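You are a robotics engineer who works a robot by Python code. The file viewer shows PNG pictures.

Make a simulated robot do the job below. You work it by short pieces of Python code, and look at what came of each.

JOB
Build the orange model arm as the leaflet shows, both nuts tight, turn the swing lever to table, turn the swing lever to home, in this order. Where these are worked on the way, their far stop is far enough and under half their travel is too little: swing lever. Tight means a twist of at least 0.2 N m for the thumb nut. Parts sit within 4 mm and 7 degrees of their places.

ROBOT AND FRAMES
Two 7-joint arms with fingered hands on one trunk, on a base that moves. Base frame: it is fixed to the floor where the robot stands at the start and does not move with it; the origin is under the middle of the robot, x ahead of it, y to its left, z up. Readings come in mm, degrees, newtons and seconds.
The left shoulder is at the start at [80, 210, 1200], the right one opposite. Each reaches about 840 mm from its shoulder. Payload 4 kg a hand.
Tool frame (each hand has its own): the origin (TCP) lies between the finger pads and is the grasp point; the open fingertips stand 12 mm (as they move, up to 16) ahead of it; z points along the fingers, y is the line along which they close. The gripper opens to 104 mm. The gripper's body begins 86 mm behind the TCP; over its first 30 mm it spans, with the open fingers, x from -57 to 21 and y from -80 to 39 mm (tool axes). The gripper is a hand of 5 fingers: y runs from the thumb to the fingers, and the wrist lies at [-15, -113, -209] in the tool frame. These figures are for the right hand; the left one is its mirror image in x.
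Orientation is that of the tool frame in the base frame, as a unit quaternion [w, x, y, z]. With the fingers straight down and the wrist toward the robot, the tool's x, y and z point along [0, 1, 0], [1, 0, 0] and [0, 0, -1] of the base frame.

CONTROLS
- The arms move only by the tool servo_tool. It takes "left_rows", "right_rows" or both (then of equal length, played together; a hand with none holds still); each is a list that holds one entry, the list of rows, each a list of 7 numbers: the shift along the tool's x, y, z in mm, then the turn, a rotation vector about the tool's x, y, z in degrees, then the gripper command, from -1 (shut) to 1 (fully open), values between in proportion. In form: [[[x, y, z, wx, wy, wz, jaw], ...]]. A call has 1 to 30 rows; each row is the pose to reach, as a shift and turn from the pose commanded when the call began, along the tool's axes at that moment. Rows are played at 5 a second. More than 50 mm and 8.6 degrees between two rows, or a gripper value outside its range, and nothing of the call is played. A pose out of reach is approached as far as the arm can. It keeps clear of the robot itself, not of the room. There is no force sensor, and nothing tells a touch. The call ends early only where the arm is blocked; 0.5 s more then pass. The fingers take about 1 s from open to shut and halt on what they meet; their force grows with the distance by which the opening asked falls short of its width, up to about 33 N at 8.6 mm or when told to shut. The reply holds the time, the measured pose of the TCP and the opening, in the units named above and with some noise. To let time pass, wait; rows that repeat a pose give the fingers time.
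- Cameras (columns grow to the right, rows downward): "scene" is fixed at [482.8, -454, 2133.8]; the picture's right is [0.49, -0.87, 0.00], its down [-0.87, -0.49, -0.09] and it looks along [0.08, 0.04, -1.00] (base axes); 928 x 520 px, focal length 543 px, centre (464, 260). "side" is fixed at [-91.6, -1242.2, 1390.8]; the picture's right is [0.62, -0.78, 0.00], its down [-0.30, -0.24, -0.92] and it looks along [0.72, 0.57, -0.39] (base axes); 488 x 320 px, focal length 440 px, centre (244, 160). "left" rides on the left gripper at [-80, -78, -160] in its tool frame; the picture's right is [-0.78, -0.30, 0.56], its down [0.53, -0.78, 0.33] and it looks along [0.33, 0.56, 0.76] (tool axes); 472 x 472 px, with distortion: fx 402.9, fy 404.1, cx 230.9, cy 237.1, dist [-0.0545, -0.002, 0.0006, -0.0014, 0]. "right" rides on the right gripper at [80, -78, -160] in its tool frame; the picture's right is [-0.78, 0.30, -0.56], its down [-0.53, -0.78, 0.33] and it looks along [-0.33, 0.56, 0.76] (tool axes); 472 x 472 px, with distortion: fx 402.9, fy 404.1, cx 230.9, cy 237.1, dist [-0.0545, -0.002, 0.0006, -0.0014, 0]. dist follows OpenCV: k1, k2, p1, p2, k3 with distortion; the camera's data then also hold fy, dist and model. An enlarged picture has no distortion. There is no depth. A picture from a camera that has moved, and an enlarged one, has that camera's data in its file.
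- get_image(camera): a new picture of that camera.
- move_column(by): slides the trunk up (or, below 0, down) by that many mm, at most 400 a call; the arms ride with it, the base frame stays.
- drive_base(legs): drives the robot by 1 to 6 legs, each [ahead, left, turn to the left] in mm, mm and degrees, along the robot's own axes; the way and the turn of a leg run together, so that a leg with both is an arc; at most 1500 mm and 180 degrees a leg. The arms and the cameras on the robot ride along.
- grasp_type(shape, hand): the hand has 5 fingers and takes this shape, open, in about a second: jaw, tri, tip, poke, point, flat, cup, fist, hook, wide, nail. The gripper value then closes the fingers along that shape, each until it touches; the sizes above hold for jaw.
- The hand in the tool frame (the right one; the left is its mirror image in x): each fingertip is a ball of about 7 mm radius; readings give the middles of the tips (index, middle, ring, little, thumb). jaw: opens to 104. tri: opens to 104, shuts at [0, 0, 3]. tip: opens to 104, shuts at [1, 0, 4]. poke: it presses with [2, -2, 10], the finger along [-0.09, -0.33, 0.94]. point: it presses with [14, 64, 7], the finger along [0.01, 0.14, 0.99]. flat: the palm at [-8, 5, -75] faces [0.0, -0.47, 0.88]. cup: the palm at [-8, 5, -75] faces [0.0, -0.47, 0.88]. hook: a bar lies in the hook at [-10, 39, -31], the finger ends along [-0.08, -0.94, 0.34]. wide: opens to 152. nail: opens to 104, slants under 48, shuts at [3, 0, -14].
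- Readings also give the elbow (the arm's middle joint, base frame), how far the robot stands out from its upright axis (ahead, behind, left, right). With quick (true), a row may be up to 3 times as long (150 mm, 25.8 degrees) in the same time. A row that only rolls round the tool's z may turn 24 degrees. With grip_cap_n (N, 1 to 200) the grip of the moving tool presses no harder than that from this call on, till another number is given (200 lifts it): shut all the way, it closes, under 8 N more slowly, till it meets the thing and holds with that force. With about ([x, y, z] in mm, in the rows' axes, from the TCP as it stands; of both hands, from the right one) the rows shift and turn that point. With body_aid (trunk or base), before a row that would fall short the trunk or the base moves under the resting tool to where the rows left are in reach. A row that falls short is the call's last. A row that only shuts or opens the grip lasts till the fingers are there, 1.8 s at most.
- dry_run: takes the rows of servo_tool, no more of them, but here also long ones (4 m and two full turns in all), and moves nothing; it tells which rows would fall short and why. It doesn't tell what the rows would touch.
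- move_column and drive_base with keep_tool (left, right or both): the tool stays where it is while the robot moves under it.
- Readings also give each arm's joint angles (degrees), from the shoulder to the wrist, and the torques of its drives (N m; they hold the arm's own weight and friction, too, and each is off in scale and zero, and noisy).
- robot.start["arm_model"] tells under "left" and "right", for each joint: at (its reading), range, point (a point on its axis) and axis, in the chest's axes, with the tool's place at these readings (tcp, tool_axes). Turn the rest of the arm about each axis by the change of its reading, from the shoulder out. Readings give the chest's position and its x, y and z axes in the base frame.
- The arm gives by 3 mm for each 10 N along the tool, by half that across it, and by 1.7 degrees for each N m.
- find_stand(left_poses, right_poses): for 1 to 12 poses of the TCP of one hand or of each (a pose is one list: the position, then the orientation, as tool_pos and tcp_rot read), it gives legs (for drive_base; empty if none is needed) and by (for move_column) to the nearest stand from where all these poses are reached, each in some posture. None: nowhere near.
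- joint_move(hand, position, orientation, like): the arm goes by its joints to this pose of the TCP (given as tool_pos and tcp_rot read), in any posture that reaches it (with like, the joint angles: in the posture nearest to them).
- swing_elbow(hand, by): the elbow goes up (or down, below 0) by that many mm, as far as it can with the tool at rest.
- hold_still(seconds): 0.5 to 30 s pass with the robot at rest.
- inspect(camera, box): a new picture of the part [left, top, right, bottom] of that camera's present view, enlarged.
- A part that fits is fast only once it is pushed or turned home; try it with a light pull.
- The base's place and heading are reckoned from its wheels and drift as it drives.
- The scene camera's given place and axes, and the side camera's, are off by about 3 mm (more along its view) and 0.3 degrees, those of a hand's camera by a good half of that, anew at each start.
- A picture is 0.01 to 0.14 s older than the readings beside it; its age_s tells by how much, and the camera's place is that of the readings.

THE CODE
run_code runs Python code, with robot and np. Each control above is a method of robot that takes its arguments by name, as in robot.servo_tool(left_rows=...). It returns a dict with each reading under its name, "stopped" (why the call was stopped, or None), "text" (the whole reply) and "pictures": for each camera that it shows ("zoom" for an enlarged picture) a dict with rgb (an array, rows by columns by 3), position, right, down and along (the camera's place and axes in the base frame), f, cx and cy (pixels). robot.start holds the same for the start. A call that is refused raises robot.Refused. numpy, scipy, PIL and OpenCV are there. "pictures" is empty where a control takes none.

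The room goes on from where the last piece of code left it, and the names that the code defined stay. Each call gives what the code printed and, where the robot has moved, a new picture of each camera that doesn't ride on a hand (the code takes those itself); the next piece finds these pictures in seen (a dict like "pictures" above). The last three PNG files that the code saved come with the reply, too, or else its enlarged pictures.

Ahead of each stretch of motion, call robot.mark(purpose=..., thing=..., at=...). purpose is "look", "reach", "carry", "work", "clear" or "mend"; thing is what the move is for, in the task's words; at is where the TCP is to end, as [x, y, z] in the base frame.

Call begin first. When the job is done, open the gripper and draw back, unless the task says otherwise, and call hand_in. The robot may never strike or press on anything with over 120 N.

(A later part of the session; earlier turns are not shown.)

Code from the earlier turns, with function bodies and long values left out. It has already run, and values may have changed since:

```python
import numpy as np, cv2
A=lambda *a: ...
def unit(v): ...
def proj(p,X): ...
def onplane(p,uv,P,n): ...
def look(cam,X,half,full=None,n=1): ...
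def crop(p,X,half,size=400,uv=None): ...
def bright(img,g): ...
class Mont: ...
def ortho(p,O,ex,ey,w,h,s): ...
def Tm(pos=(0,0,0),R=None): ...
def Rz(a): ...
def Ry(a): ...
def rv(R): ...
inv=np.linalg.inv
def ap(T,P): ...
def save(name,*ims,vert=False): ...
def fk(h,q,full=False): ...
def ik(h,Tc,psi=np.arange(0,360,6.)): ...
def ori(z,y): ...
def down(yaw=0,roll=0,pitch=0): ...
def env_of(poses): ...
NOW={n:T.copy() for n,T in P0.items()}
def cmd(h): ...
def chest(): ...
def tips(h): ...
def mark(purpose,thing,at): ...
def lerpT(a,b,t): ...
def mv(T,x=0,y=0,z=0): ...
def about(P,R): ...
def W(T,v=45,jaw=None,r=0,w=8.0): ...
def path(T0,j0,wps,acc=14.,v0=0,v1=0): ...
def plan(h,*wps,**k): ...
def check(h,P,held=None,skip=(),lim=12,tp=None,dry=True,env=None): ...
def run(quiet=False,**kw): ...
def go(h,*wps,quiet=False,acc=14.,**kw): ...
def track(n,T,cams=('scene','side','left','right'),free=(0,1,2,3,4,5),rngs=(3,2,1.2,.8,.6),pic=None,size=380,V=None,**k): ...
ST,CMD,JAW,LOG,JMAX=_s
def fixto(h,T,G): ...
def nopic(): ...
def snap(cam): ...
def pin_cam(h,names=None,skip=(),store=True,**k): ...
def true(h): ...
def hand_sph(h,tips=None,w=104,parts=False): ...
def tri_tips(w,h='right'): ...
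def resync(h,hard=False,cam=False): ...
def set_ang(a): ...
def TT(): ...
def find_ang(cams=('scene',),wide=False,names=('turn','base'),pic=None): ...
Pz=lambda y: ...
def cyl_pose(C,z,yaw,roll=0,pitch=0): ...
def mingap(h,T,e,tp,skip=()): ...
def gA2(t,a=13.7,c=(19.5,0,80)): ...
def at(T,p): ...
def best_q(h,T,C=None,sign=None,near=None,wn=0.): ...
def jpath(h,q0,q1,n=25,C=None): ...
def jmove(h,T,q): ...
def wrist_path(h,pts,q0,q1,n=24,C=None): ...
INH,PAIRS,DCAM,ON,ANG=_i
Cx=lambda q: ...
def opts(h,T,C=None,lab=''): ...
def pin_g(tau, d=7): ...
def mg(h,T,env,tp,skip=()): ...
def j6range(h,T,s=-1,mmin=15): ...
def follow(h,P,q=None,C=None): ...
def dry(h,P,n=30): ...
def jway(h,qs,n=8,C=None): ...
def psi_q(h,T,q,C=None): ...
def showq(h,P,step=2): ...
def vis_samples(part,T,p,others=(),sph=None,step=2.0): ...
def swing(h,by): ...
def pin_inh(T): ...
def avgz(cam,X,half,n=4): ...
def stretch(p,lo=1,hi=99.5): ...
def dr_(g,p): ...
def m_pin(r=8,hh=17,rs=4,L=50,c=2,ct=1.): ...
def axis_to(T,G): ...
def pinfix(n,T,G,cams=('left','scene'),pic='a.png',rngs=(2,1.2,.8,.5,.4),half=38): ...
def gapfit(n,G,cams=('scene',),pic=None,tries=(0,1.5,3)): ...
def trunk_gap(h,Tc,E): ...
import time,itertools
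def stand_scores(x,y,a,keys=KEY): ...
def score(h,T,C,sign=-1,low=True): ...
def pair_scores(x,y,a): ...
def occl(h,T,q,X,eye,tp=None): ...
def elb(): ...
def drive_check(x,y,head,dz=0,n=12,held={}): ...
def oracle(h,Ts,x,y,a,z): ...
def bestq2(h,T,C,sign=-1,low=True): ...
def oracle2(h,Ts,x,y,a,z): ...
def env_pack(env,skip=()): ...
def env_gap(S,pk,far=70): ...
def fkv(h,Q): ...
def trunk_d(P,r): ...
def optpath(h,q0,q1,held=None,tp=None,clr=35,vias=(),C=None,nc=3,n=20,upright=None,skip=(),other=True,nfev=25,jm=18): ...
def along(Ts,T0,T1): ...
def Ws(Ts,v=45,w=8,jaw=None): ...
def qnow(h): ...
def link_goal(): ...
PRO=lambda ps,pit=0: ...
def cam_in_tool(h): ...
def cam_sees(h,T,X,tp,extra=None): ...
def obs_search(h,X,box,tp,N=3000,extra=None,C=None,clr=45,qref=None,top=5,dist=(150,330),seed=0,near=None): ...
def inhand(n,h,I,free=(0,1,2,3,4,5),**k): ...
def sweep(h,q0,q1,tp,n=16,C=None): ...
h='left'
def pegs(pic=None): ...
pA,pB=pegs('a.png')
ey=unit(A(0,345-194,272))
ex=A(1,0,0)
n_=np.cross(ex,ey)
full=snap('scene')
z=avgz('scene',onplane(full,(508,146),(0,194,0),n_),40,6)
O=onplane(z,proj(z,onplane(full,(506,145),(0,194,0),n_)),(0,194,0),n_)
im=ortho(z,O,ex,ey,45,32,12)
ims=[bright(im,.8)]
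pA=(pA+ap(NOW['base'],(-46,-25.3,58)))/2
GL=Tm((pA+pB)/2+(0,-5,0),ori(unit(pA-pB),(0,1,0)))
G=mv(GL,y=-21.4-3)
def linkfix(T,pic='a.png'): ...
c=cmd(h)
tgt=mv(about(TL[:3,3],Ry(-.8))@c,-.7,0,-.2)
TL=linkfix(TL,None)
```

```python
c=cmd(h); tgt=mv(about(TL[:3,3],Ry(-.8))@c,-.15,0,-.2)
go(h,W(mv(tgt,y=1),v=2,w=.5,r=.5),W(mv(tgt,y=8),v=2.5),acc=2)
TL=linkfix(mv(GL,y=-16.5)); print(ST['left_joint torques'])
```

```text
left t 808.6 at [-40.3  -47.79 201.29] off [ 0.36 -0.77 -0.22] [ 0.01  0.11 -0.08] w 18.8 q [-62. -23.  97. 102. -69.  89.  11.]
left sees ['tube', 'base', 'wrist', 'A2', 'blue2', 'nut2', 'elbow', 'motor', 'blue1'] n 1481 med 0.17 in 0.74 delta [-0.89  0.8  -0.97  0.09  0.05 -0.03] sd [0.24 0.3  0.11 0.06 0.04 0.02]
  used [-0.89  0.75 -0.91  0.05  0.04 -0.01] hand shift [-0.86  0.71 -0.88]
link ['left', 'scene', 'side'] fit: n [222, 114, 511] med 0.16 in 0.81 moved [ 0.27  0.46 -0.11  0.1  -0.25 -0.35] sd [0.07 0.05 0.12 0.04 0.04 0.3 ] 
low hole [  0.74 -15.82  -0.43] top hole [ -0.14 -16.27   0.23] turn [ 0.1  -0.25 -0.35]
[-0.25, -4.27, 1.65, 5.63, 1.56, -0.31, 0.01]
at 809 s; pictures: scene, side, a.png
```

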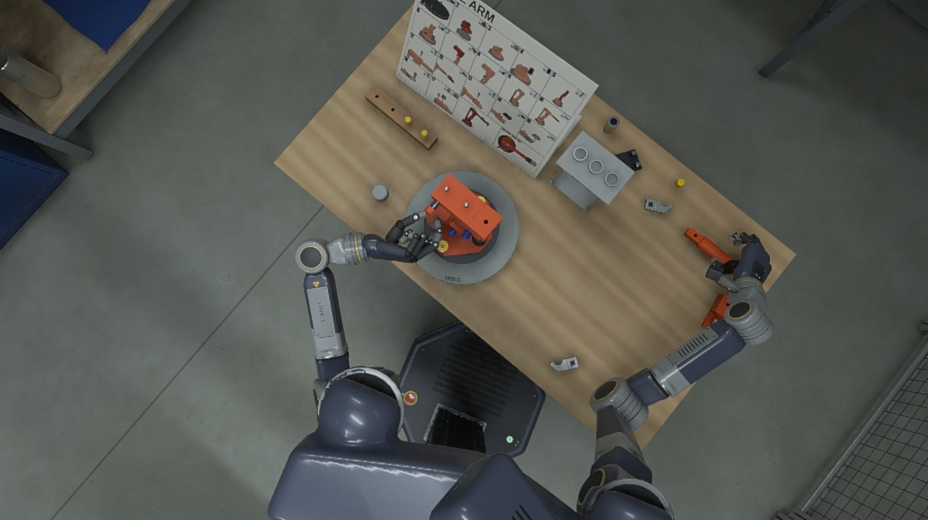

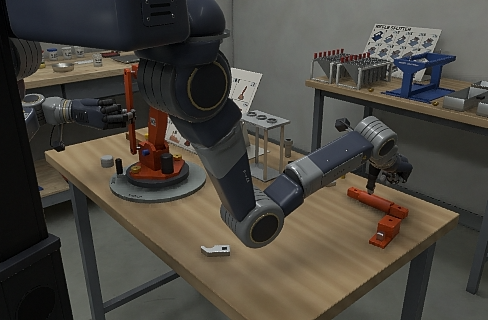

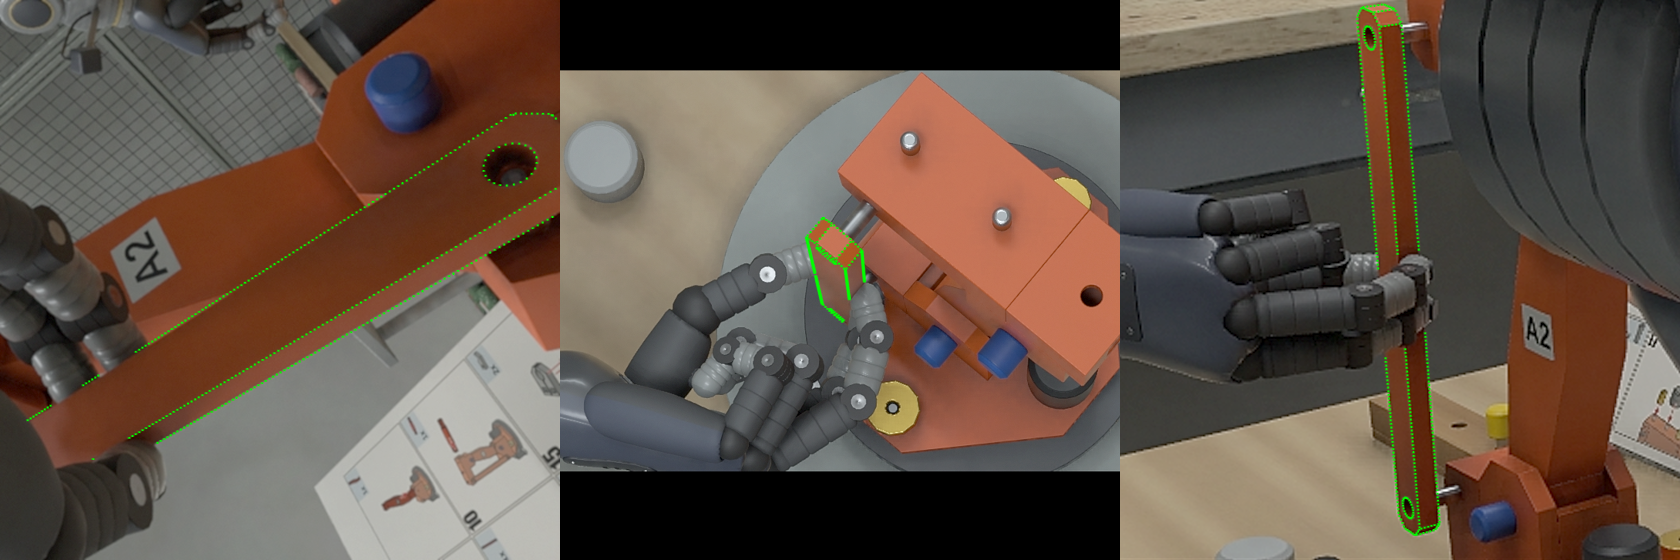

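```python
c=cmd(h); go(h,W(mv(c,y=15),v=5,r=1),W(mv(c,y=16+5.5),v=2.5),acc=3)
GB2=elb(); TL=linkfix(GL); print(ST['left_joint torques'],ap(inv(TL)@true(h),tips(h)[[0,1,4]]))
pA_,pB_=ap(NOW['base'],(-46,-25.3,58)),ap(NOW['elbow'],(-74.02,-25.2,40.97)); print('gaps',(pA_-ap(TL,(0,5,107.6)))[1],(pB_-ap(TL,(0,5,-107.6)))[1])
```

```text
left t 810.3 at [-40.86 -28.17 201.4 ] off [-0.2  -2.65 -0.11] [ 0.08  0.03 -0.34] w 19.0 q [-69. -25.  99. 100. -68.  84.  10.]
elbow ['side', 'scene'] fit: n [102, 711] med 0.18 in 0.75 moved [-0.04  3.12  0.04 -1.13  0.33 -1.01] sd [0.08 0.06 0.2  0.13 0.16 0.09] 
elbow off [-0.04  2.44 -0.29] turn [-1.13  0.33 -0.59]
left sees ['base', 'tube', 'wrist', 'A2', 'blue2', 'elbow', 'motor', 'nut2'] n 1169 med 0.22 in 0.69 delta [ 0.88  1.17 -0.05  0.05  0.01 -0.1 ] sd [0.33 0.41 0.13 0.1  0.05 0.03]
  used [ 0.51  0.64  0.04  0.04  0.01 -0.06] hand shift [0.44 0.77 0.02]
link ['left', 'scene', 'side'] fit: n [250, 241, 428] med 0.19 in 0.83 moved [ 0.55  1.96  0.31 -1.11  0.04 -0.47] sd [0.06 0.06 0.11 0.04 0.04 0.31] 
low hole [ 0.49 -0.06 -0.06] top hole [0.68 3.99 0.5 ] turn [-1.11  0.04 -0.47]
[-1.33, -4.39, 2.69, 5.04, 1.31, -1.41, -0.13] [[-13.32   2.76   8.82]
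 [-13.59   2.45  -8.68]
 [ 15.68   3.72   0.57]]
gaps 0.24886943465794076 0.3571857849459903
at 810 s; pictures: scene, side, a.png
```

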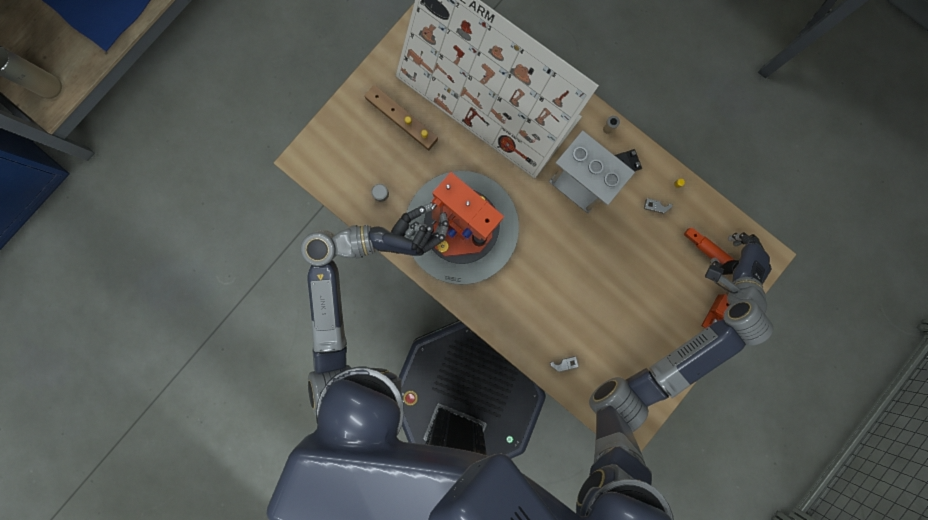

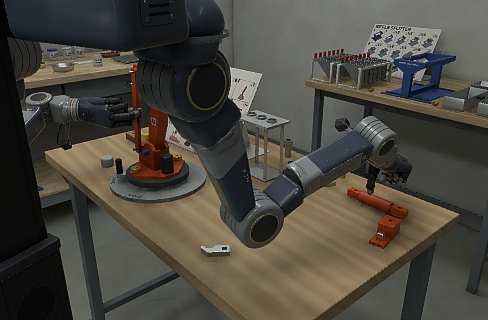

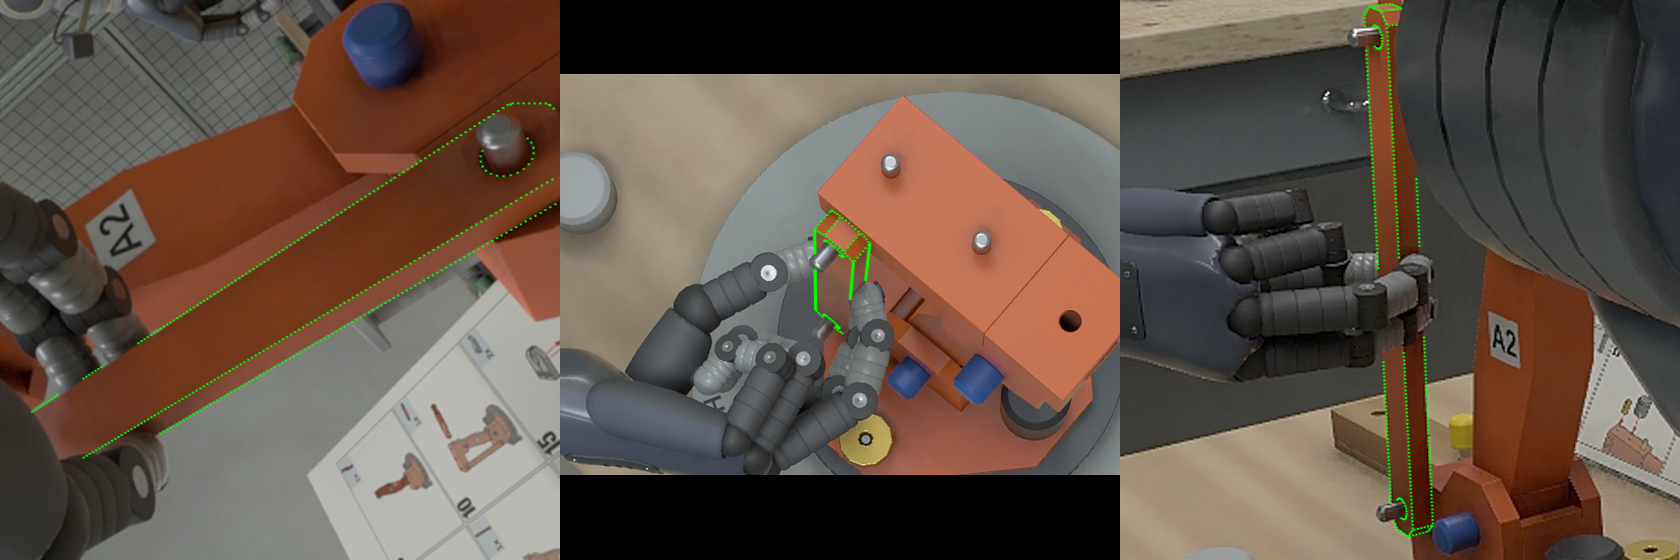

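```python
def link_gaps(T):
    elb(); T=linkfix(T,None); pA_,pB_=ap(NOW['base'],(-46,-25.3,58)),ap(NOW['elbow'],(-74.02,-25.2,40.97)); print('gaps',(pA_-ap(T,(0,5,107.6)))[1],(pB_-ap(T,(0,5,-107.6)))[1],ST['left_joint torques'],ap(inv(T)@true(h),tips(h)[[0,1,4]])[:,1]); return T
c=cmd(h); go(h,W(mv(c,y=3.5),v=2),acc=2,grip_cap_n=24); TL=link_gaps(TL)
go(h,W(mv(c,y=-7.5),v=4),acc=3); TL=link_gaps(mv(GL,y=-1)); nopic()
```

```text
left t 811.1 at [-40.85 -27.66 201.4 ] off [-0.19 -5.64 -0.11] [-0.08  0.1  -0.25] w 16.9 q [-70. -25. 100. 100. -68.  84.  10.]
elbow ['side', 'scene'] fit: n [76, 719] med 0.18 in 0.75 moved [-0.28  0.1   0.68 -0.11 -0.11 -0.08] sd [0.1  0.08 0.27 0.15 0.2  0.09] 
elbow off [-0.26  2.45  0.43] turn [-1.23  0.23 -0.67]
left sees ['base', 'tube', 'wrist', 'A2', 'blue2', 'elbow', 'motor', 'nut2'] n 1147 med 0.22 in 0.74 delta [ 0.55  1.18 -0.02 -0.03 -0.05 -0.11] sd [0.29 0.35 0.12 0.09 0.06 0.03]
  used [ 0.25  0.71  0.04  0.   -0.02 -0.08] hand shift [ 0.09  0.98 -0.03]
link ['left', 'scene', 'side'] fit: n [248, 265, 356] med 0.18 in 0.80 moved [-0.37  0.22  0.12 -0.1  -0.03 -0.02] sd [0.07 0.06 0.13 0.04 0.04 0.35] 
low hole [ 0.18 -0.02  0.05] top hole [0.26 4.39 0.61] turn [-1.21  0.01 -0.49]
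gaps 0.2045814359641227 0.1483647062696889 [-1.37, -2.99, 2.2, 5.51, 1.64, -2.1, -0.22] [4.52 3.47 4.19]
left t 812.4 at [-40.95 -32.66 201.4 ] off [-0.29  0.36 -0.11] [ 0.18 -0.05  0.07] w 16.2 q [-66. -24.  99. 101. -69.  86.  10.]
elbow ['side', 'scene'] fit: n [78, 670] med 0.14 in 0.82 moved [ 0.73 -3.5   1.77  1.23 -0.26  0.71] sd [0.1  0.07 0.25 0.12 0.19 0.08] 
elbow off [ 0.48 -0.16  2.5 ] turn [-0.01 -0.03  0.04]
left sees ['base', 'tube', 'wrist', 'A2', 'blue2', 'elbow', 'nut2', 'motor'] n 1238 med 0.19 in 0.75 delta [ 0.29 -0.03 -0.07  0.03  0.05  0.08] sd [0.36 0.43 0.12 0.1  0.06 0.03]
  used [ 0.32  0.02 -0.08  0.02  0.04  0.07] hand shift [ 0.51 -0.23  0.04]
link ['left', 'scene', 'side'] fit: n [239, 108, 469] med 0.21 in 0.74 moved [ 0.05 -0.9   0.42 -0.4   0.03 -0.56] sd [0.08 0.06 0.13 0.05 0.06 0.3 ] 
low hole [ 0.03 -2.58  0.09] top hole [ 0.18 -1.22  0.68] turn [-0.4   0.03 -0.56]
gaps 2.7675403621981687 1.3443260103759656 [-0.7, -4.92, 2.21, 5.36, 1.59, -0.26, -0.01] [1.49 1.58 1.94]
at 812 s; pictures: scene, side, n.png
```

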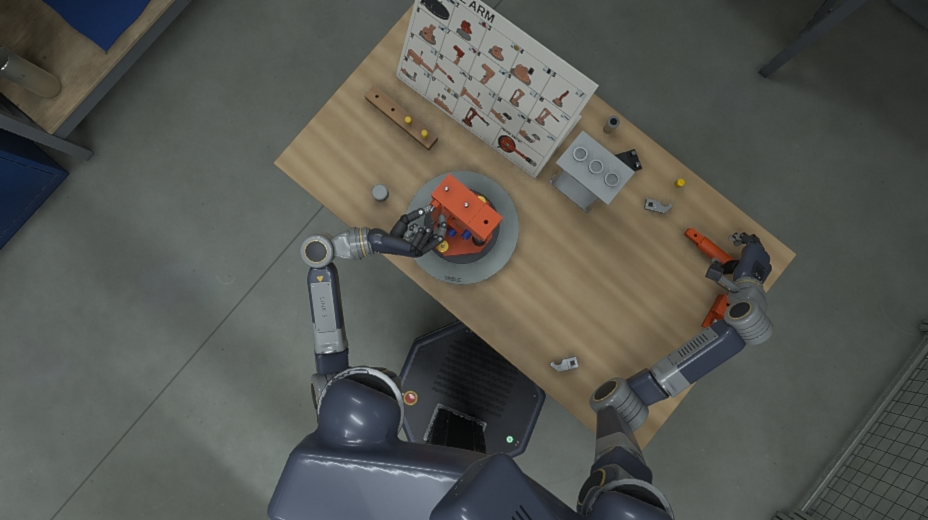

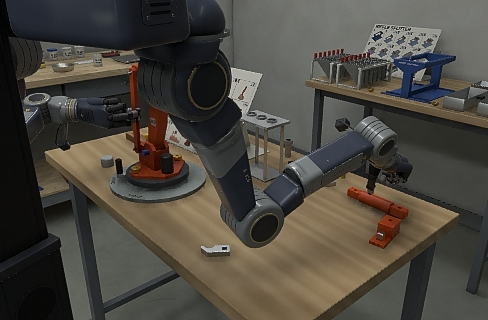

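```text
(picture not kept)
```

```python
NOW['elbow']=ON['elbow'].copy(); set_ang(ANG[0])
c2=mv(c,y=-.5); c3=mv(c,y=-2.5)
P=plan(h,W(c2,v=3),acc=3); run(True,left=P+[(c3,0)])
b=mv(c3,-6,-34,0); mark('clear','link rod',b)
run(True,left=[(c3,18),(c3,30),(c3,40)]+path(c3,40,[W(b,v=16)],acc=8)); del INH['link']
NOW['link']=GL.copy(); find_ang(('scene',)); resync(h)
TL=link_gaps(GL); NOW['link']=TL; ON['link']=TL.copy()
Chi=mv(chest(),z=200)
for yw in(20,0,-20,-45,-70): print(yw,'pick',bestq2('left',Tm((-204.6,110,46),down(yw)),chest(),1,False)[:3],'put',bestq2('left',Tm((60,0,345),down(yw)),Chi,1,False)[:3],bestq2('left',Tm((186,0,345),down(yw)),Chi,1,False)[:3])
for yw in(-70,-100): 
  for r in(0,-20,20): print(yw,r,'put',bestq2('left',Tm((60,0,345),down(yw,r)),Chi,1)[:3],bestq2('left',Tm((186,0,345),down(yw,r)),Chi,1)[:3])
Mont([crop(look('scene',A(-30,-30,200),60),A(-30,-30,200),60,500),look('left',A(-46,-35,94),40)],2,'a.png',gamma=.7)
```

```text
turntable at 0.49
elbow ['side', 'scene'] fit: n [93, 642] med 0.17 in 0.76 moved [ 0.15  0.01 -0.26 -0.1  -0.11 -0.43] sd [0.1  0.06 0.21 0.13 0.18 0.09] 
elbow off [ 0.26  0.13 -0.22] turn [-0.1  -0.11  0.06]
left sees ['tube', 'base', 'wrist', 'link', 'A2', 'blue2', 'nut2', 'elbow', 'motor'] n 1963 med 0.17 in 0.75 delta [-0.18 -1.94  0.02  0.13  0.05 -0.03] sd [0.27 0.37 0.13 0.05 0.03 0.03]
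  used [ 0.19 -1.43 -0.04  0.09  0.04 -0.05] hand shift [ 0.16 -1.44 -0.11]
link ['left', 'scene', 'side'] fit: n [308, 114, 528] med 0.21 in 0.79 moved [ 0.47  0.12 -0.93  0.06  0.21 -0.13] sd [0.09 0.05 0.11 0.04 0.06 0.26] 
low hole [ 0.06  0.25 -1.2 ] top hole [ 0.9  -0.01 -0.64] turn [ 0.06  0.21 -0.13]
gaps -0.12067469153620891 0.4576008521537993 [-0.71, -4.46, 2.22, 4.84, 1.52, -0.34, 0.01] [-30.69 -30.99 -27.73]
20 pick (array([-12,  81, 110,  67, 129,  51, 105]), 35, 235) put (array([  50,   81, -100,  123, -139,   79,  -99]), 24, 205) (array([  16,   94, -106,  119, -130,   86,  -69]), 28, 144)
0 pick (array([ -4,  82, 112,  59, 127,  62,  88]), 35, 254) put (array([  60,   61,  -88,  122, -138,   78, -140]), 25, 215) (array([  29,   82,  -99,  122, -139,   79,  -99]), 25, 160)
-20 pick (array([  43,   56,  -43,   46, -116,   70,  124]), 44, 234) put (array([-53,  94, 106, 117, 130,  84,  71]), 30, 92) (array([  39,   63,  -89,  121, -137,   76, -139]), 26, 159)
-45 pick (array([  28,   65,    0,   20, -143,   86,   87]), 18, 257) put (array([  53,   42,  -60,  108, -116,   91,  151]), 21, 189) (array([-71,  94, 106, 114, 128,  86,  68]), 29, 13)
-70 pick far put (array([ 57,  78, -90,  96, -73,  67, 126]), 46, 274) (array([  38,   94, -105,  104,  -70,   42,  147]), 25, 203)
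-70 0 put (array([ 55,  64, -78,  96, -86,  80, 129]), 35, 253) (array([  34,   47,  -64,  104, -109,   88,  147]), 25, 203)
-70 -20 put (array([ 44,  64, -72,  77, -78,  95, 132]), 20, 259) (array([ 33,  64, -77,  87, -80,  81, 148]), 24, 263)
-70 20 put (array([  64,   49,  -75,  112, -107,   78,  122]), 35, 206) (array([  39,   35,  -68,  119, -132,   85,  140]), 28, 149)
-100 0 put (array([ 43,  65, -72,  83, -81,  98, 102]), 17, 261) (array([ 30,  63, -74,  90, -85,  87, 119]), 28, 261)
-100 -20 put (array([ 29,  66, -66,  64, -82, 113, 108]), 2, 265) (array([ 17,  64, -67,  71, -80, 102, 123]), 13, 258)
-100 20 put (array([ 58,  63, -79,  98, -80,  81,  90]), 34, 249) (array([ 43,  60, -80, 106, -93,  73, 112]), 41, 223)
at 817 s; pictures: scene, side, a.png
```

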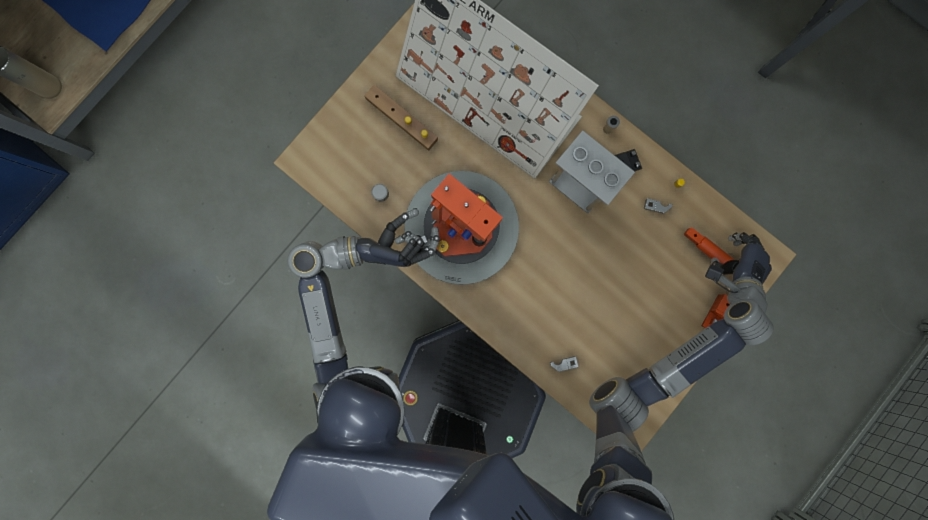

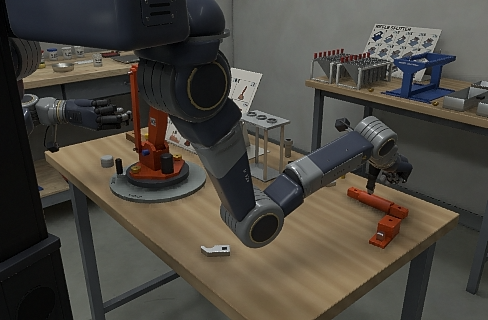

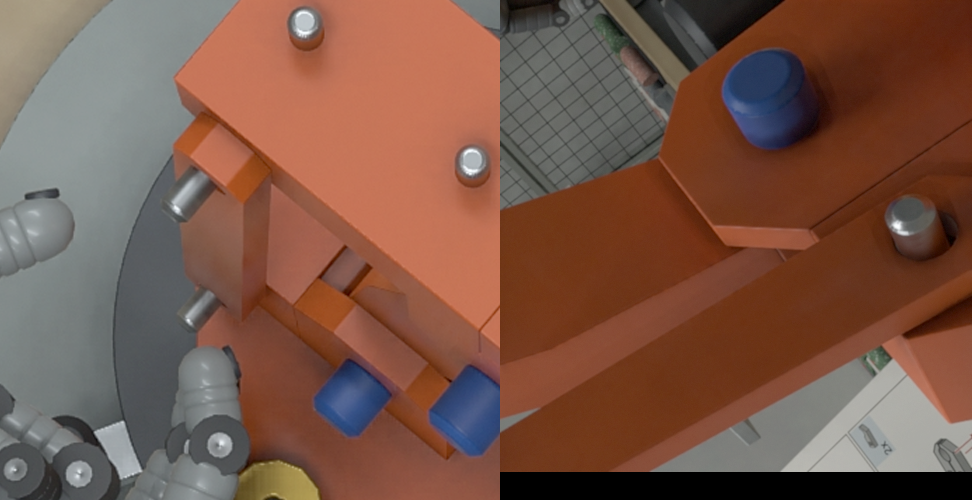

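```python
def put_on(n,T): NOW[n]=T.copy(); ON[n]=inv(TT())@T
put_on('link',TL); put_on('elbow',NOW['elbow'])
GY=pin_g(0,6.5)@Tm(R=Ry(0)); PKY=Tm(NOW['yel2'][:3,3],Rz(-15))@GY; HVY=mv(PKY,z=45)
q1=psi_q(h,HVY,A(43,56,-43,50,-116,70,124)); print(q1.round())
c=cmd(h); Ts,Q=optpath(h,qnow(h),q1,tp=tri_tips(40,h),clr=40,nc=2)
for T_,q in list(zip(Ts,Q))[::3]: print(T_[:3,3].round(),T_[:3,2],q.round())
PL=plan(h,*Ws(along(Ts,c,HVY)[2:-1:2],45),W(HVY,v=30),acc=10); check(h,PL,tp=lambda j:tri_tips(j,h),dry=False,lim=40); print(dry(h,PL))
print(sweep(h,qnow(h),q1,tri_tips(40,h))); nopic()
```

```text
[  45.   57.  -43.   54. -119.   73.  135.]
opt: gap [ 18  30  35  35  22  23  19 -24 -32   4  48  67  70  70  70  70  70  70  70  35] trunk 9 other 205 margin 9 len 1787
[-46. -63. 201.] [0.07 1.   0.01] [-59. -23.  97. 102. -68.  91.  10.]
[ 160. -110.   65.] [ 0.58  0.72 -0.37] [-44. -21.  52.  99. -84.  99.  19.]
[193.   2.  58.] [ 0.4   0.71 -0.58] [ -12.   -0.   16.   97. -109.   90.   41.]
[-75. 145. 174.] [-0.39  0.73 -0.57] [  24.   29.  -11.   94. -134.   74.   72.]
[-375.   51.  373.] [-0.92  0.27 -0.27] [  55.   56.  -29.   87. -152.   58.  103.]
[-486.  -48.  442.] [-0.96 -0.01 -0.29] [  70.   71.  -39.   77. -154.   52.  126.]
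[-380.   62.  214.] [-0.46  0.08 -0.89] [  57.   65.  -43.   61. -132.   64.  136.]
left 46 rows; margin 14 end q [  50.   62.  -59.   54. -106.   67.  137.] gaps {'A2/tip': (39.7, 0), 'link/tip': (15.2, 0), 'base/tip': (34.6, 3), 'link/th': (39.8, 4), 'nut2/th': (36.1, 5), 'table/cam': (18.1, 8), 'turn/tip': (36.9, 6), 'foot/tip': (33.6, 10), 'turn/wrist': (38.5, 8), 'foot/th': (27.8, 8), 'base/wrist': (12.5, 11), 'nut2/wrist': (29.9, 9), 'foot/cam': (24.1, 9), 'blue2/wrist': (29.2, 10), 'turn/th': (27.2, 11), 'motor/wrist': (30.4, 10), 'A2/wrist': (-42.4, 13), 'elbow/wrist': (-15.4, 15), 'link/wrist': (-37.5, 14), 'nut2/cam': (33.3, 12), 'motor/th': (4.6, 12), 'blue1/wrist': (28.0, 14), 'base/th': (11.1, 13), 'nut1/th': (32.2, 13), 'blue2/th': (33.1, 13), 'blue2/cam': (36.7, 14), 'A2/palm': (-7.2, 15), 'link/cam': (18.4, 18), 'link/arm': (29.4, 19), 'elbow/arm': (38.6, 20), 'yel2/tip': (35.3, 45)}
every row is in reach
(-38, 7, 8, 613, [[-46.0, -63.0, 201.0], [20.0, -5.0, 121.0], [81.0, 79.0, 121.0], [81.0, 149.0, 144.0], [-10.0, 175.0, 131.0], [-204.0, 111.0, 92.0]])
at 817 s; pictures: scene, side, n.png
```

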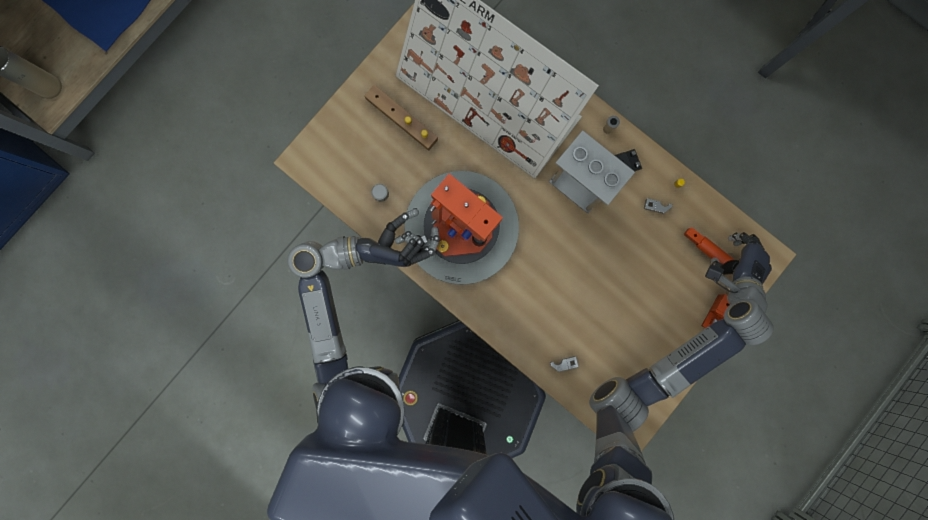

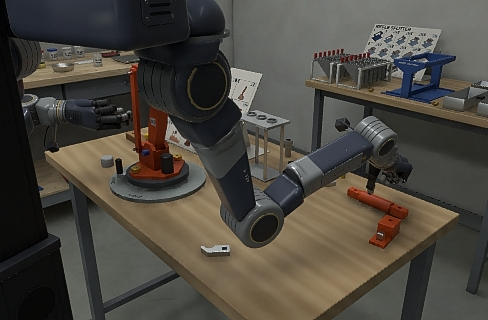

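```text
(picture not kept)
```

```python
for via,f in(((-130,-70,185),.35),((-150,-70,120),.6),((-140,-90,90),.85),((-170,-30,150),.3)):
    PL=plan(h,W(mv(c,-25,-12,0),r=20),W(at(lerpT(c,HVY,f),via),r=80),W(HVY,v=35),acc=10); check(h,PL,tp=lambda j:tri_tips(j,h),dry=False,lim=30); print('   ',dry(h,PL))
Q,m,E=ik(h,inv(chest())@c,np.arange(0,360,5.))
for q,mm,e in zip(Q,m,E):
    if mm>0 and q[5]>0 and abs(q[1])<26: print(q.round(),round(mm),e.round())
nopic()
```

```text
left 19 rows; margin -9 end q [  30.   51.   -8.   54. -143.   83.  126.] gaps {'link/tip': (19.6, 0), 'link/f1': (20.2, 5), 'link/f0': (23.7, 7)}
    left hand would fall short: row 15, 16, 17, 18, 19 (row 15: joint 1, 2 at its end (1 is at the shoulder); short by 5.0 mm and 2.0 degrees; another posture of the arm reaches the last pose; with body_aid the robot looks for a place from which the rows are in reach)
left 19 rows; margin 0 end q [  30.   51.   -8.   54. -143.   83.  126.] gaps {'link/tip': (19.6, 0), 'link/f1': (19.0, 6)}
    left hand would fall short: row 16, 17, 18, 19 (row 16: joint 1, 2 at its end (1 is at the shoulder); short by 19.0 mm and 4.0 degrees; another posture of the arm reaches the last pose; with body_aid the robot looks for a place from which the rows are in reach)
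left 22 rows; margin 4 end q [  30.   51.   -8.   54. -143.   83.  126.] gaps {'link/tip': (19.6, 0), 'link/f1': (20.7, 8), 'link/f0': (26.8, 11)}
    left hand would fall short: row 18, 19, 20, 21, 22 (row 18: joint 1, 2 at its end (1 is at the shoulder); short by 4.0 mm and 0.0 degrees; another posture of the arm reaches the last pose; with body_aid the robot looks for a place from which the rows are in reach)
left 19 rows; margin -9 end q [  30.   51.   -8.   54. -143.   83.  126.] gaps {'link/tip': (19.6, 0), 'link/f1': (16.3, 3)}
    left hand would fall short: row 15, 16, 17, 18, 19 (row 15: joint 1, 2 at its end (1 is at the shoulder); short by 11.0 mm and 5.0 degrees; another posture of the arm reaches the last pose; with body_aid the robot looks for a place from which the rows are in reach)
[-95.  -8. 146. 102. -81. 108.  15.] 1 [  68.  236. -300.]
[-77. -10. 125. 102. -78. 104.  15.] 11 [  52.  250. -297.]
[-68. -14. 113. 102. -75. 100.  14.] 15 [  36.  264. -293.]
[-63. -17. 105. 102. -72.  96.  13.] 19 [  22.  279. -288.]
[-61. -21. 100. 102. -69.  93.  11.] 22 [   9.  294. -281.]
[-59. -25.  95. 102. -66.  89.  10.] 26 [  -4.  310. -273.]
[ 54.   6.   0. 102. -84. 112.  16.] 3 [  85.  223. -300.]
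[ 85.   8. -34. 102. -81. 108.  15.] 7 [  68.  236. -300.]
[103.  10. -55. 102. -78. 104.  15.] 4 [  52.  250. -297.]
at 817 s; pictures: scene, side, n.png
```

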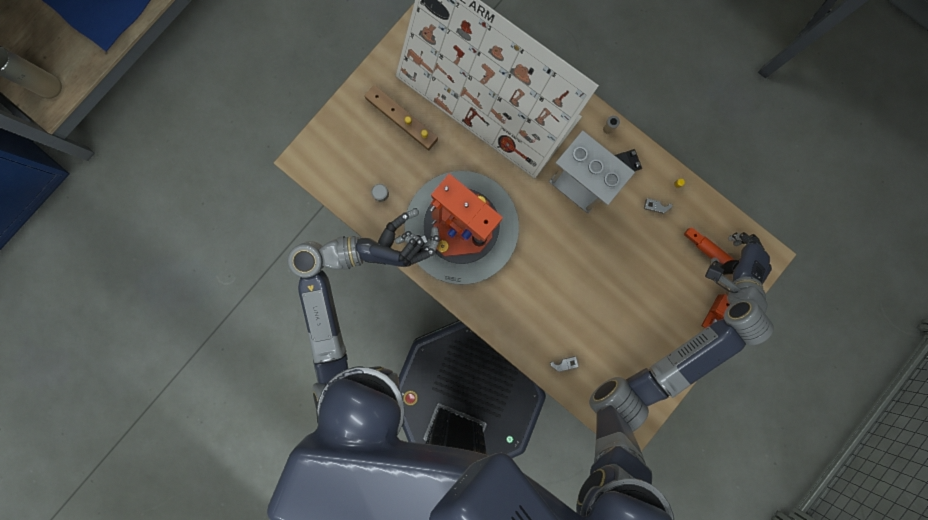

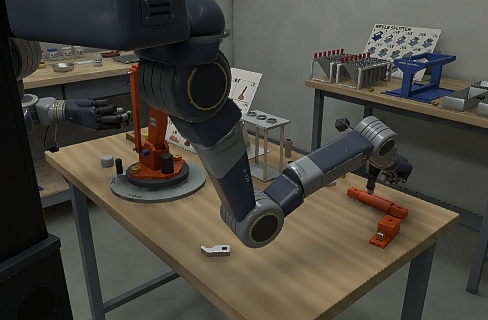

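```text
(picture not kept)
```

```python
def sweep2(h,q0,q1,S0,pk,n=14,C=None):
    C=chest() if C is None else C; s=np.linspace(0,1,n)[:,None]; Q=q0+(q1-q0)*s; R,t,P=fkv(h,Q); al=np.linspace(0,1,4)[:,None]
    arm=np.concatenate([(P[:,1,None]*(1-al)+P[:,3,None]*al)[:,3:],(P[:,3,None]*(1-al)+P[:,5,None]*al)[:,1:]],1); A_=np.concatenate([np.einsum('nij,kj->nki',R,S0[:,:3])+t[:,None],arm],1); r=np.r_[S0[:,3],55,50,45,42]
    g=env_gap(np.c_[ap(C,A_.reshape(-1,3)),np.tile(r,n)],pk,100).reshape(n,-1).min(1); X=ap(C,t); d=X[-1]-X[0]; u=np.clip((X-X[0])@d/(d@d),0,1)
    return g,trunk_d(A_,r).min(),np.linalg.norm(X-X[0]-u[:,None]*d,axis=1).max(),min(X[0,2],X[-1,2])-X[:,2].min(),np.linalg.norm(np.diff(X,axis=0),axis=1).sum(),X
pk=env_pack(env_of(NOW)); S0=hand_sph(h,tri_tips(40,h))[::2]; rs=np.random.RandomState(1); res=[]
starts=[]
for X_,f in(((-130,-75,190),.2),((-170,-70,190),.3),((-200,-70,200),.4),((-220,-40,200),.6),((-200,-110,220),.3),((-250,-100,220),.5)):
    T_=at(lerpT(c,HVY,f),X_); F=follow(h,plan(h,W(mv(c,-25,-12,0),r=20),W(T_)))
    print(X_,F[-1][0].round(),round(F[-1][1])); starts.append((T_,F[-1][0]))
t0=time.time()
for i in range(500):
    T1=Tm(HVY[:3,3]+(rs.uniform(-90,20),rs.uniform(-100,0),rs.uniform(0,150)),down(rs.uniform(-30,20),rs.uniform(-20,20),rs.uniform(-10,35))); r=ik(h,inv(chest())@T1,np.arange(0,360,15.))
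    if r is None: continue
    Q,m,E=r; ok=np.nonzero((m>20)&(Q[:,1]>5)&(E[:,2]<-100)&(np.abs(Q[:,5])>25))[0]
    if not len(ok): continue
    for j in rs.choice(ok,min(3,len(ok)),replace=False):
        k=rs.randint(len(starts)); g,tg,dev,sink,L,X_=sweep2(h,starts[k][1],Q[j],S0,pk)
        if g.min()>38 and tg>15 and dev<170 and sink<40: res.append((L+np.linalg.norm(T1[:3,3]-HVY[:3,3])+np.linalg.norm(starts[k][0][:3,3]-c[:3,3]),k,T1,Q[j],g.min(),dev,sink))
print(time.time()-t0,len(res)); res.sort(key=lambda r:r[0])
for sg in(-1,1):
    for L,k,T1,q,g,dev,sink in [r for r in res if r[3][5]*sg>0][:5]: print(round(L),k,T1[:3,3].round(),T1[:3,2],q.round(),round(g),round(dev),round(sink))
```

```text
(-130, -75, 190) [-64. -35. 103.  97. -65.  81.  30.] 31
(-170, -70, 190) [-69. -43. 105.  94. -64.  74.  41.] 23
(-200, -70, 200) [-76. -44. 114.  93. -71.  75.  58.] 22
(-220, -40, 200) [-90. -48. 124.  92. -88.  75.  91.] 17
(-200, -110, 220) [-70. -45. 115.  91. -62.  84.  44.] 21
(-250, -100, 220) [-82. -48. 129.  87. -78.  85.  72.] 18
13.801868677139282 0
at 817 s; pictures: none, as the robot has not moved
```

```python
res=[]; t0=time.time(); C=chest()
starts=[(c,qnow(h))]+starts
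for i in range(5000):
    sm=rs.uniform(25,75); j1=rs.uniform(20,75); sg=rs.choice((-1,1))
    q=A(j1,rs.uniform(10,40),sm-j1,rs.uniform(85,125),*((rs.uniform(-140,-60),rs.uniform(50,95),rs.uniform(40,140)) if sg>0 else (rs.uniform(-40,70),rs.uniform(-95,-30),rs.uniform(-70,30))))
    T1=C@fk(h,q)
    if T1[0,3]>-150 or T1[2,3]<70 or np.linalg.norm(T1[:3,3]-HVY[:3,3])>260: continue
    k=rs.randint(len(starts)); g,tg,dev,sink,L,X_=sweep2(h,starts[k][1],q,S0,pk,12)
    if g[1:].min()>35 and tg>15 and dev<170 and sink<40: res.append((L+np.linalg.norm(T1[:3,3]-HVY[:3,3])+np.linalg.norm(starts[k][0][:3,3]-c[:3,3])+2*np.linalg.norm(rv(T1[:3,:3]@HVY[:3,:3].T)),k,T1,q,g[1:].min(),dev,sink))
print(time.time()-t0,len(res)); res.sort(key=lambda r:r[0])
for sg in(-1,1):
    for L,k,T1,q,g,dev,sink in [r for r in res if r[3][5]*sg>0][:5]: print(round(L),k,T1[:3,3].round(),T1[:3,2],q.round(),round(g),round(dev),round(sink))
```

```text
7.552824020385742 0
at 817 s; pictures: none, as the robot has not moved
```

```python
import inspect as _ins, time
import os
import types
out=[]
for k,v in list(globals().items()):
    if isinstance(v,types.FunctionType) and not k.startswith('_'):
        try: out.append(k+str(_ins.signature(v))[:130])
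        except Exception: pass
print(len(out)); print('; '.join(out)[:7800])
```

```text
221
sv(r, name, cam='zoom'); zoom(cam, box, name=None, up=1); least_squares(fun, x0, jac='2-point', bounds=(-inf, inf), method='trf', ftol=1e-08, xtol=1e-08, gtol=1e-08, x_scale=None, loss='linear', f_scal; A(*a); unit(v); camR(p); ray(p, uv); proj(p, X); onz(p, uv, z); onplane(p, uv, P, n); tri(*obs); zz(cam, box); fix(p, c=None); snap(cam); zbox(cam, box, n=1); look(cam, X, half, full=None, n=1); crop(p, X, half, size=400, uv=None); scaled(p, s); bright(img, g); dline(g, p, P, col=(0, 255, 0), closed=False, th=1); dpt(g, p, X, col=(0, 255, 0), r=6); circ(C, r, n=(0, 0, 1), N=48); ortho(p, O, ex, ey, w, h, s); add(n, *o); wrap(p, cam); W(T, v=45, jaw=None, r=0, w=8.0); bundle(OBS, cams=('scene', 'side', 'left', 'right'), sig=0.3, verbose=True); Tm(pos=(0, 0, 0), R=None); Rz(a); Rx(a); Ry(a); Rv(v); rv(R); ap(T, P); hd(v); orthop(p, T, z, x0, x1, y0, y1, s, grid=10, axes=(0, 1, 2), gamma=0.8); save(name, *ims, vert=False); pf(T, n, *xy, M_=None); pp(T, n, xy, axis, val, M_=None); TT(); q2R(q); R2q(R); rodr(a, t); fk(h, q, full=False); map_coordinates(input, coordinates, output=None, order=3, mode='constant', cval=0.0, prefilter=True); gaussian_filter(input, sigma, order=0, output=None, mode='reflect', cval=0.0, truncate=4.0, *, radius=None, axes=None); hidden(X, eye, part, T, shrink=0.25); hid_sph(X, eye, S); vis_samples(part, T, p, others=(), sph=None, step=2.0); dpart(g, p, part, T, col=(0, 255, 0), others=(), sph=None, step=None); edge_match(p, X, Tn, rng, thr=4, prior=0.6); dT(x); fit(model, T, ps, free=(0, 1, 2, 3, 4, 5), dims=None, rngs=(3, 2, 1.2, 0.8, 0.6), others=(), sph=None, verbose=True, centre=None, pri; show(T, n=''); m_base(t=10, xr=-60, yr=30, xf=72, hw=25.3, hi=15.5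, zb=70, zc=84, zh=60, px=-46.3, pz=56, pl=46.5, mx=52, mz=22, bx=26, rx=-56, mr=3.5,; m_A2(hw=15.6, ht=15, z0=-50, z1=16, ux=41, uz=171.5, z2=161, z3=193.5, lx=-3, lz=86, rx=45, rz=81); m_elbow(hw=25, hi=16, nx=26, zb=23.5, zt=57.5, xf=35.5, xr=-89.5, zl=-19, zk=-9.3, px=-74, pz=41, pl=47, p1=-74, p2=-28, pt=69.5, fz=40, ; m_link(L=107.65, w=10, t=10, e=12, r=4.9); m_tube(r=15, a=45, e=82, hx=63, s=10); m_wrist(x0=-18, x1=27.6, x2=67.3, hw=17.2, h=34, t=8, px=48.3, ph=27, s=7); m_grip(x0=-18, x1=21, x2=46, hw=26, h=14, t=7, px=34.5, py=14, ph=24, s=5, hs=7.4, w2=25); m_jaw(g=1, h=12, x0=-11, hw=12, x1=35.6, x2=49.7, nx=32, ny=14, nr=11.4, hs=5.5); m_cyl(r=17, h=50, c=3); m_nut(r=13.4, h=15, z=5, rc=9); m_pin(r=8, hh=17, rs=4, L=50, c=2, ct=1.0); m_vial(r=14, rb=11, h=58.5, hf=11); m_turn(R=88, z=36, zb=20.6, st=58.2, kx=-52, ky=-90.1, kt=76.3, kr=8.9); m_foot(R=134.7, h=11.6); flat(T, z=0); views(X, half, cams=('scene', 'side'), n=2); dflt(f, *ks); fitpart(n, c, half, free, dims, rngs=(2, 1.2, 0.8, 0.6)); wrapd(a); ik(h, Tc, psi=array([  0.,   6.,  12.,  18.,  24.,  30.,  36.,  42.,  48.,  54.,  60.,  66.,  72.,  78.,  84.,  90.,  96., 102., 108; chest_of(x, y, head, z); ori(z, y); down(yaw=0, roll=0, pitch=0); chain(pts, rs, n=3); jaw_tips(w); hand_sph(h, tips=None, w=104, parts=False); sph_at(T, S); clear(S, env); gaps(h, T, env, tips=None, w=104, lim=15, skip=()); m_leaf(); m_stab(); env_of(poses); mg(h, T, env, tp, skip=()); HS(tilt, g=1); reach(h, T, C); search(keys, xs, ys, hs, zs, top=6, K=None); HP(roll, tilt=0); take(r); meas0(h); meas(h); cmd(h); sync(*hs); chest(); tips(h); hsph(h, grow=0); arm_sph(h, q=None, C=None); robot_sph(grow=2); mark(purpose, thing, at); lerpT(a, b, t); mv(T, x=0, y=0, z=0); about(P, R); path(T0, j0, wps, acc=14.0, v0=0, v1=0); rows_of(h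, P, T0=None); plan(h, *wps, **k); follow(h, P, q=None, C=None); check(h, P, held=None, skip=(), lim=12, tp=None, dry=True, env=None); err(h); status(h); run(quiet=False, **kw); go(h, *wps, quiet=False, acc=14.0, **kw); grip(h, j, n=1, quiet=False, **kw); stand(); drive_to(x, y, head, **kw); column(by, **kw); shape(h, s); bound(n); near_others(n, p, extra=()); own_sph(cam, grow=2); seen_by(cam, names=None, full=None, nmin=25); zoom_on(cam, lo, hi, pad=8, n=1); moved(p, D); camT(p); locate(h, names=None, wide=False, pic=None, store=True, skip=()); register(verbose=True); new_stand(); dsph(g, p, S, col=(0, 255, 0)); cam_views(n, T, cams, c=None, half=None); track(n, T, cams=('scene', 'side', 'left', 'right'), free=(0, 1, 2, 3, 4, 5), rngs=(3, 2, 1.2, 0.8, 0.6), pic=None, size=380, V=None, *; diff(T, G, n='', c=(0, 0, 0)); tool_for(n, G); resync(h, hard=False, cam=False); fixto(h, T, G); nopic(); fixd(p); pin_cam(h, names=None, skip=(), store=True, **k); true(h); shape_tips(s, w, h='right'); aim(h, G); dtips(g, p, h='right'); fit_nut(n, T, cams, free=(0, 1), rngs=(2, 1.2, 0.8, 0.5), pic=None); nutpic(X, name='b.png', cams=('side', 'right'), half=32, part=None); nut_tool(n, y, z, yaw); nutfix(n, T, cams=('scene', 'side'), pic=None, free=(0, 1, 2, 5), rngs=(2, 1.2, 0.8, 0.5)); turn_path(h, C, ang, dz=0, step=12, jaw=None, T0=None, jaw0=None); tri_tips(w, h='right'); nut_pose(C, zb, yaw, roll, pitch, h='right'); shift_cmd(h, d); ease(n, k=0.5); stroke(C, zb, y0, y1, roll, press=1.0, dz=0, h='right', wopen=31, step=13, pitch=0, back=True, pic=False, cap=None); set_ang(a); find_ang(cams=('scene',), wide=False, names=('turn', 'base'), pic=None); tip_tips(w, h='left'); knob_pose(a, z=66); poke_at(X, R=None); crank(C, ztop, a0, turns, press=2.0, r=8.3, n=12, feed=1.0); cycle(C, zb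, y0, y1, roll, press=1.2, wopen=33, step=14, pitch=0, h='right', nclose=3, pose=None); fit_quiet(n, T, cams, free=(0, 1, 2, 5)); jac(h); stroke2(C, zb, y0, y1, roll, cap, h='right', pose=None, step=14, wopen=33, back=True, press=1.2); avg_read(h, n=3); level(T, pos); Pz(y); cyl_pose(C, z, yaw, roll=0, pitch=0); mingap(h, T, e, tp, skip=()); cylfix(n, T, cams=('scene', 'side', 'left', 'right'), pic='a.png', free=(0, 1, 2, 3, 4), rngs=(3, 2, 1.2, 0.8, 0.5), **k); gA2(t, a=13.7, c=(19.5, 0, 80)); at(T, p); best_q(h, T, C=None, sign=None, near=None, wn=0.0); jpath(h, q0, q1, n=25, C=None); jmove(h, T, q); wrist_path(h, pts, q0, q1, n=24, C=None); Cx(q); opts(h, T, C=None, lab=''); pin_g(tau, d=7); j6range(h, T, s=-1, mmin=15); dry(h, P, n=30); jway(h, qs, n=8, C=None); psi_q(h, T, q, C=None); showq(h, P, step=2); swing(h, by); pin_inh(T); avgz(cam, X, half, n=4); stretch(p, lo=1, hi=99.5); dr_(g, p); axis_to(T, G); pinfix(n, T, G, cams=('left', 'scene'), pic='a.png', rngs=(2, 1.2, 0.8, 0.5, 0.4), half=38); gapfit(n, G, cams=('scene',), pic=None, tries=(0, 1.5, 3)); trunk_gap(h, Tc, E); score(h, T, C, sign=-1, low=True); stand_scores(x, y, a, keys={'link pick': ('right', [array([[ -1.  ,   0.07,   0.  , 485.6 ],
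       [  0.07,   1.  ,   0.  , 404.  ],
       [; pair_scores(x, y, a); occl(h, T, q, X, eye, tp=None); elb(); drive_check(x, y, head, dz=0, n=12, held={}); oracle(h, Ts, x, y, a, z); bestq2(h, T, C, sign=-1, low=True); oracle2(h, Ts, x, y, a, z); env_pack(env, skip=()); env_gap(S, pk, far=70); fkv(h, Q); trunk_d(P, r); optpath(h, q0, q1, held=None, tp=None, clr=35, vias=(), C=None, nc=3, n=20, upright=None, skip=(), other=True, nfev=25, jm=18); along(Ts, T0, T1); Ws(Ts, v=45, w=8, jaw=None); qnow(h); link_goal(); PRO(ps, pit=0); cam_in_tool(h); cam_sees(h, T, X, tp, extra=None); obs_search(h, X, box, tp, N=3000, extra=None, C=None, clr=45, qref=None, top=5, dist=(150, 330), seed=0, near=None); inhand(n, h, I, free=(0, 1, 2, 3, 4, 5), **k); sweep(h, q0, q1, tp, n=16, C=None); pegs(pic=None); linkfix(T, pic='a.png'); link_gaps(T); put_on(n, T); sweep2(h, q0, q1, S0, pk, n=14, C=None)
at 817 s; pictures: none, as the robot has not moved
```

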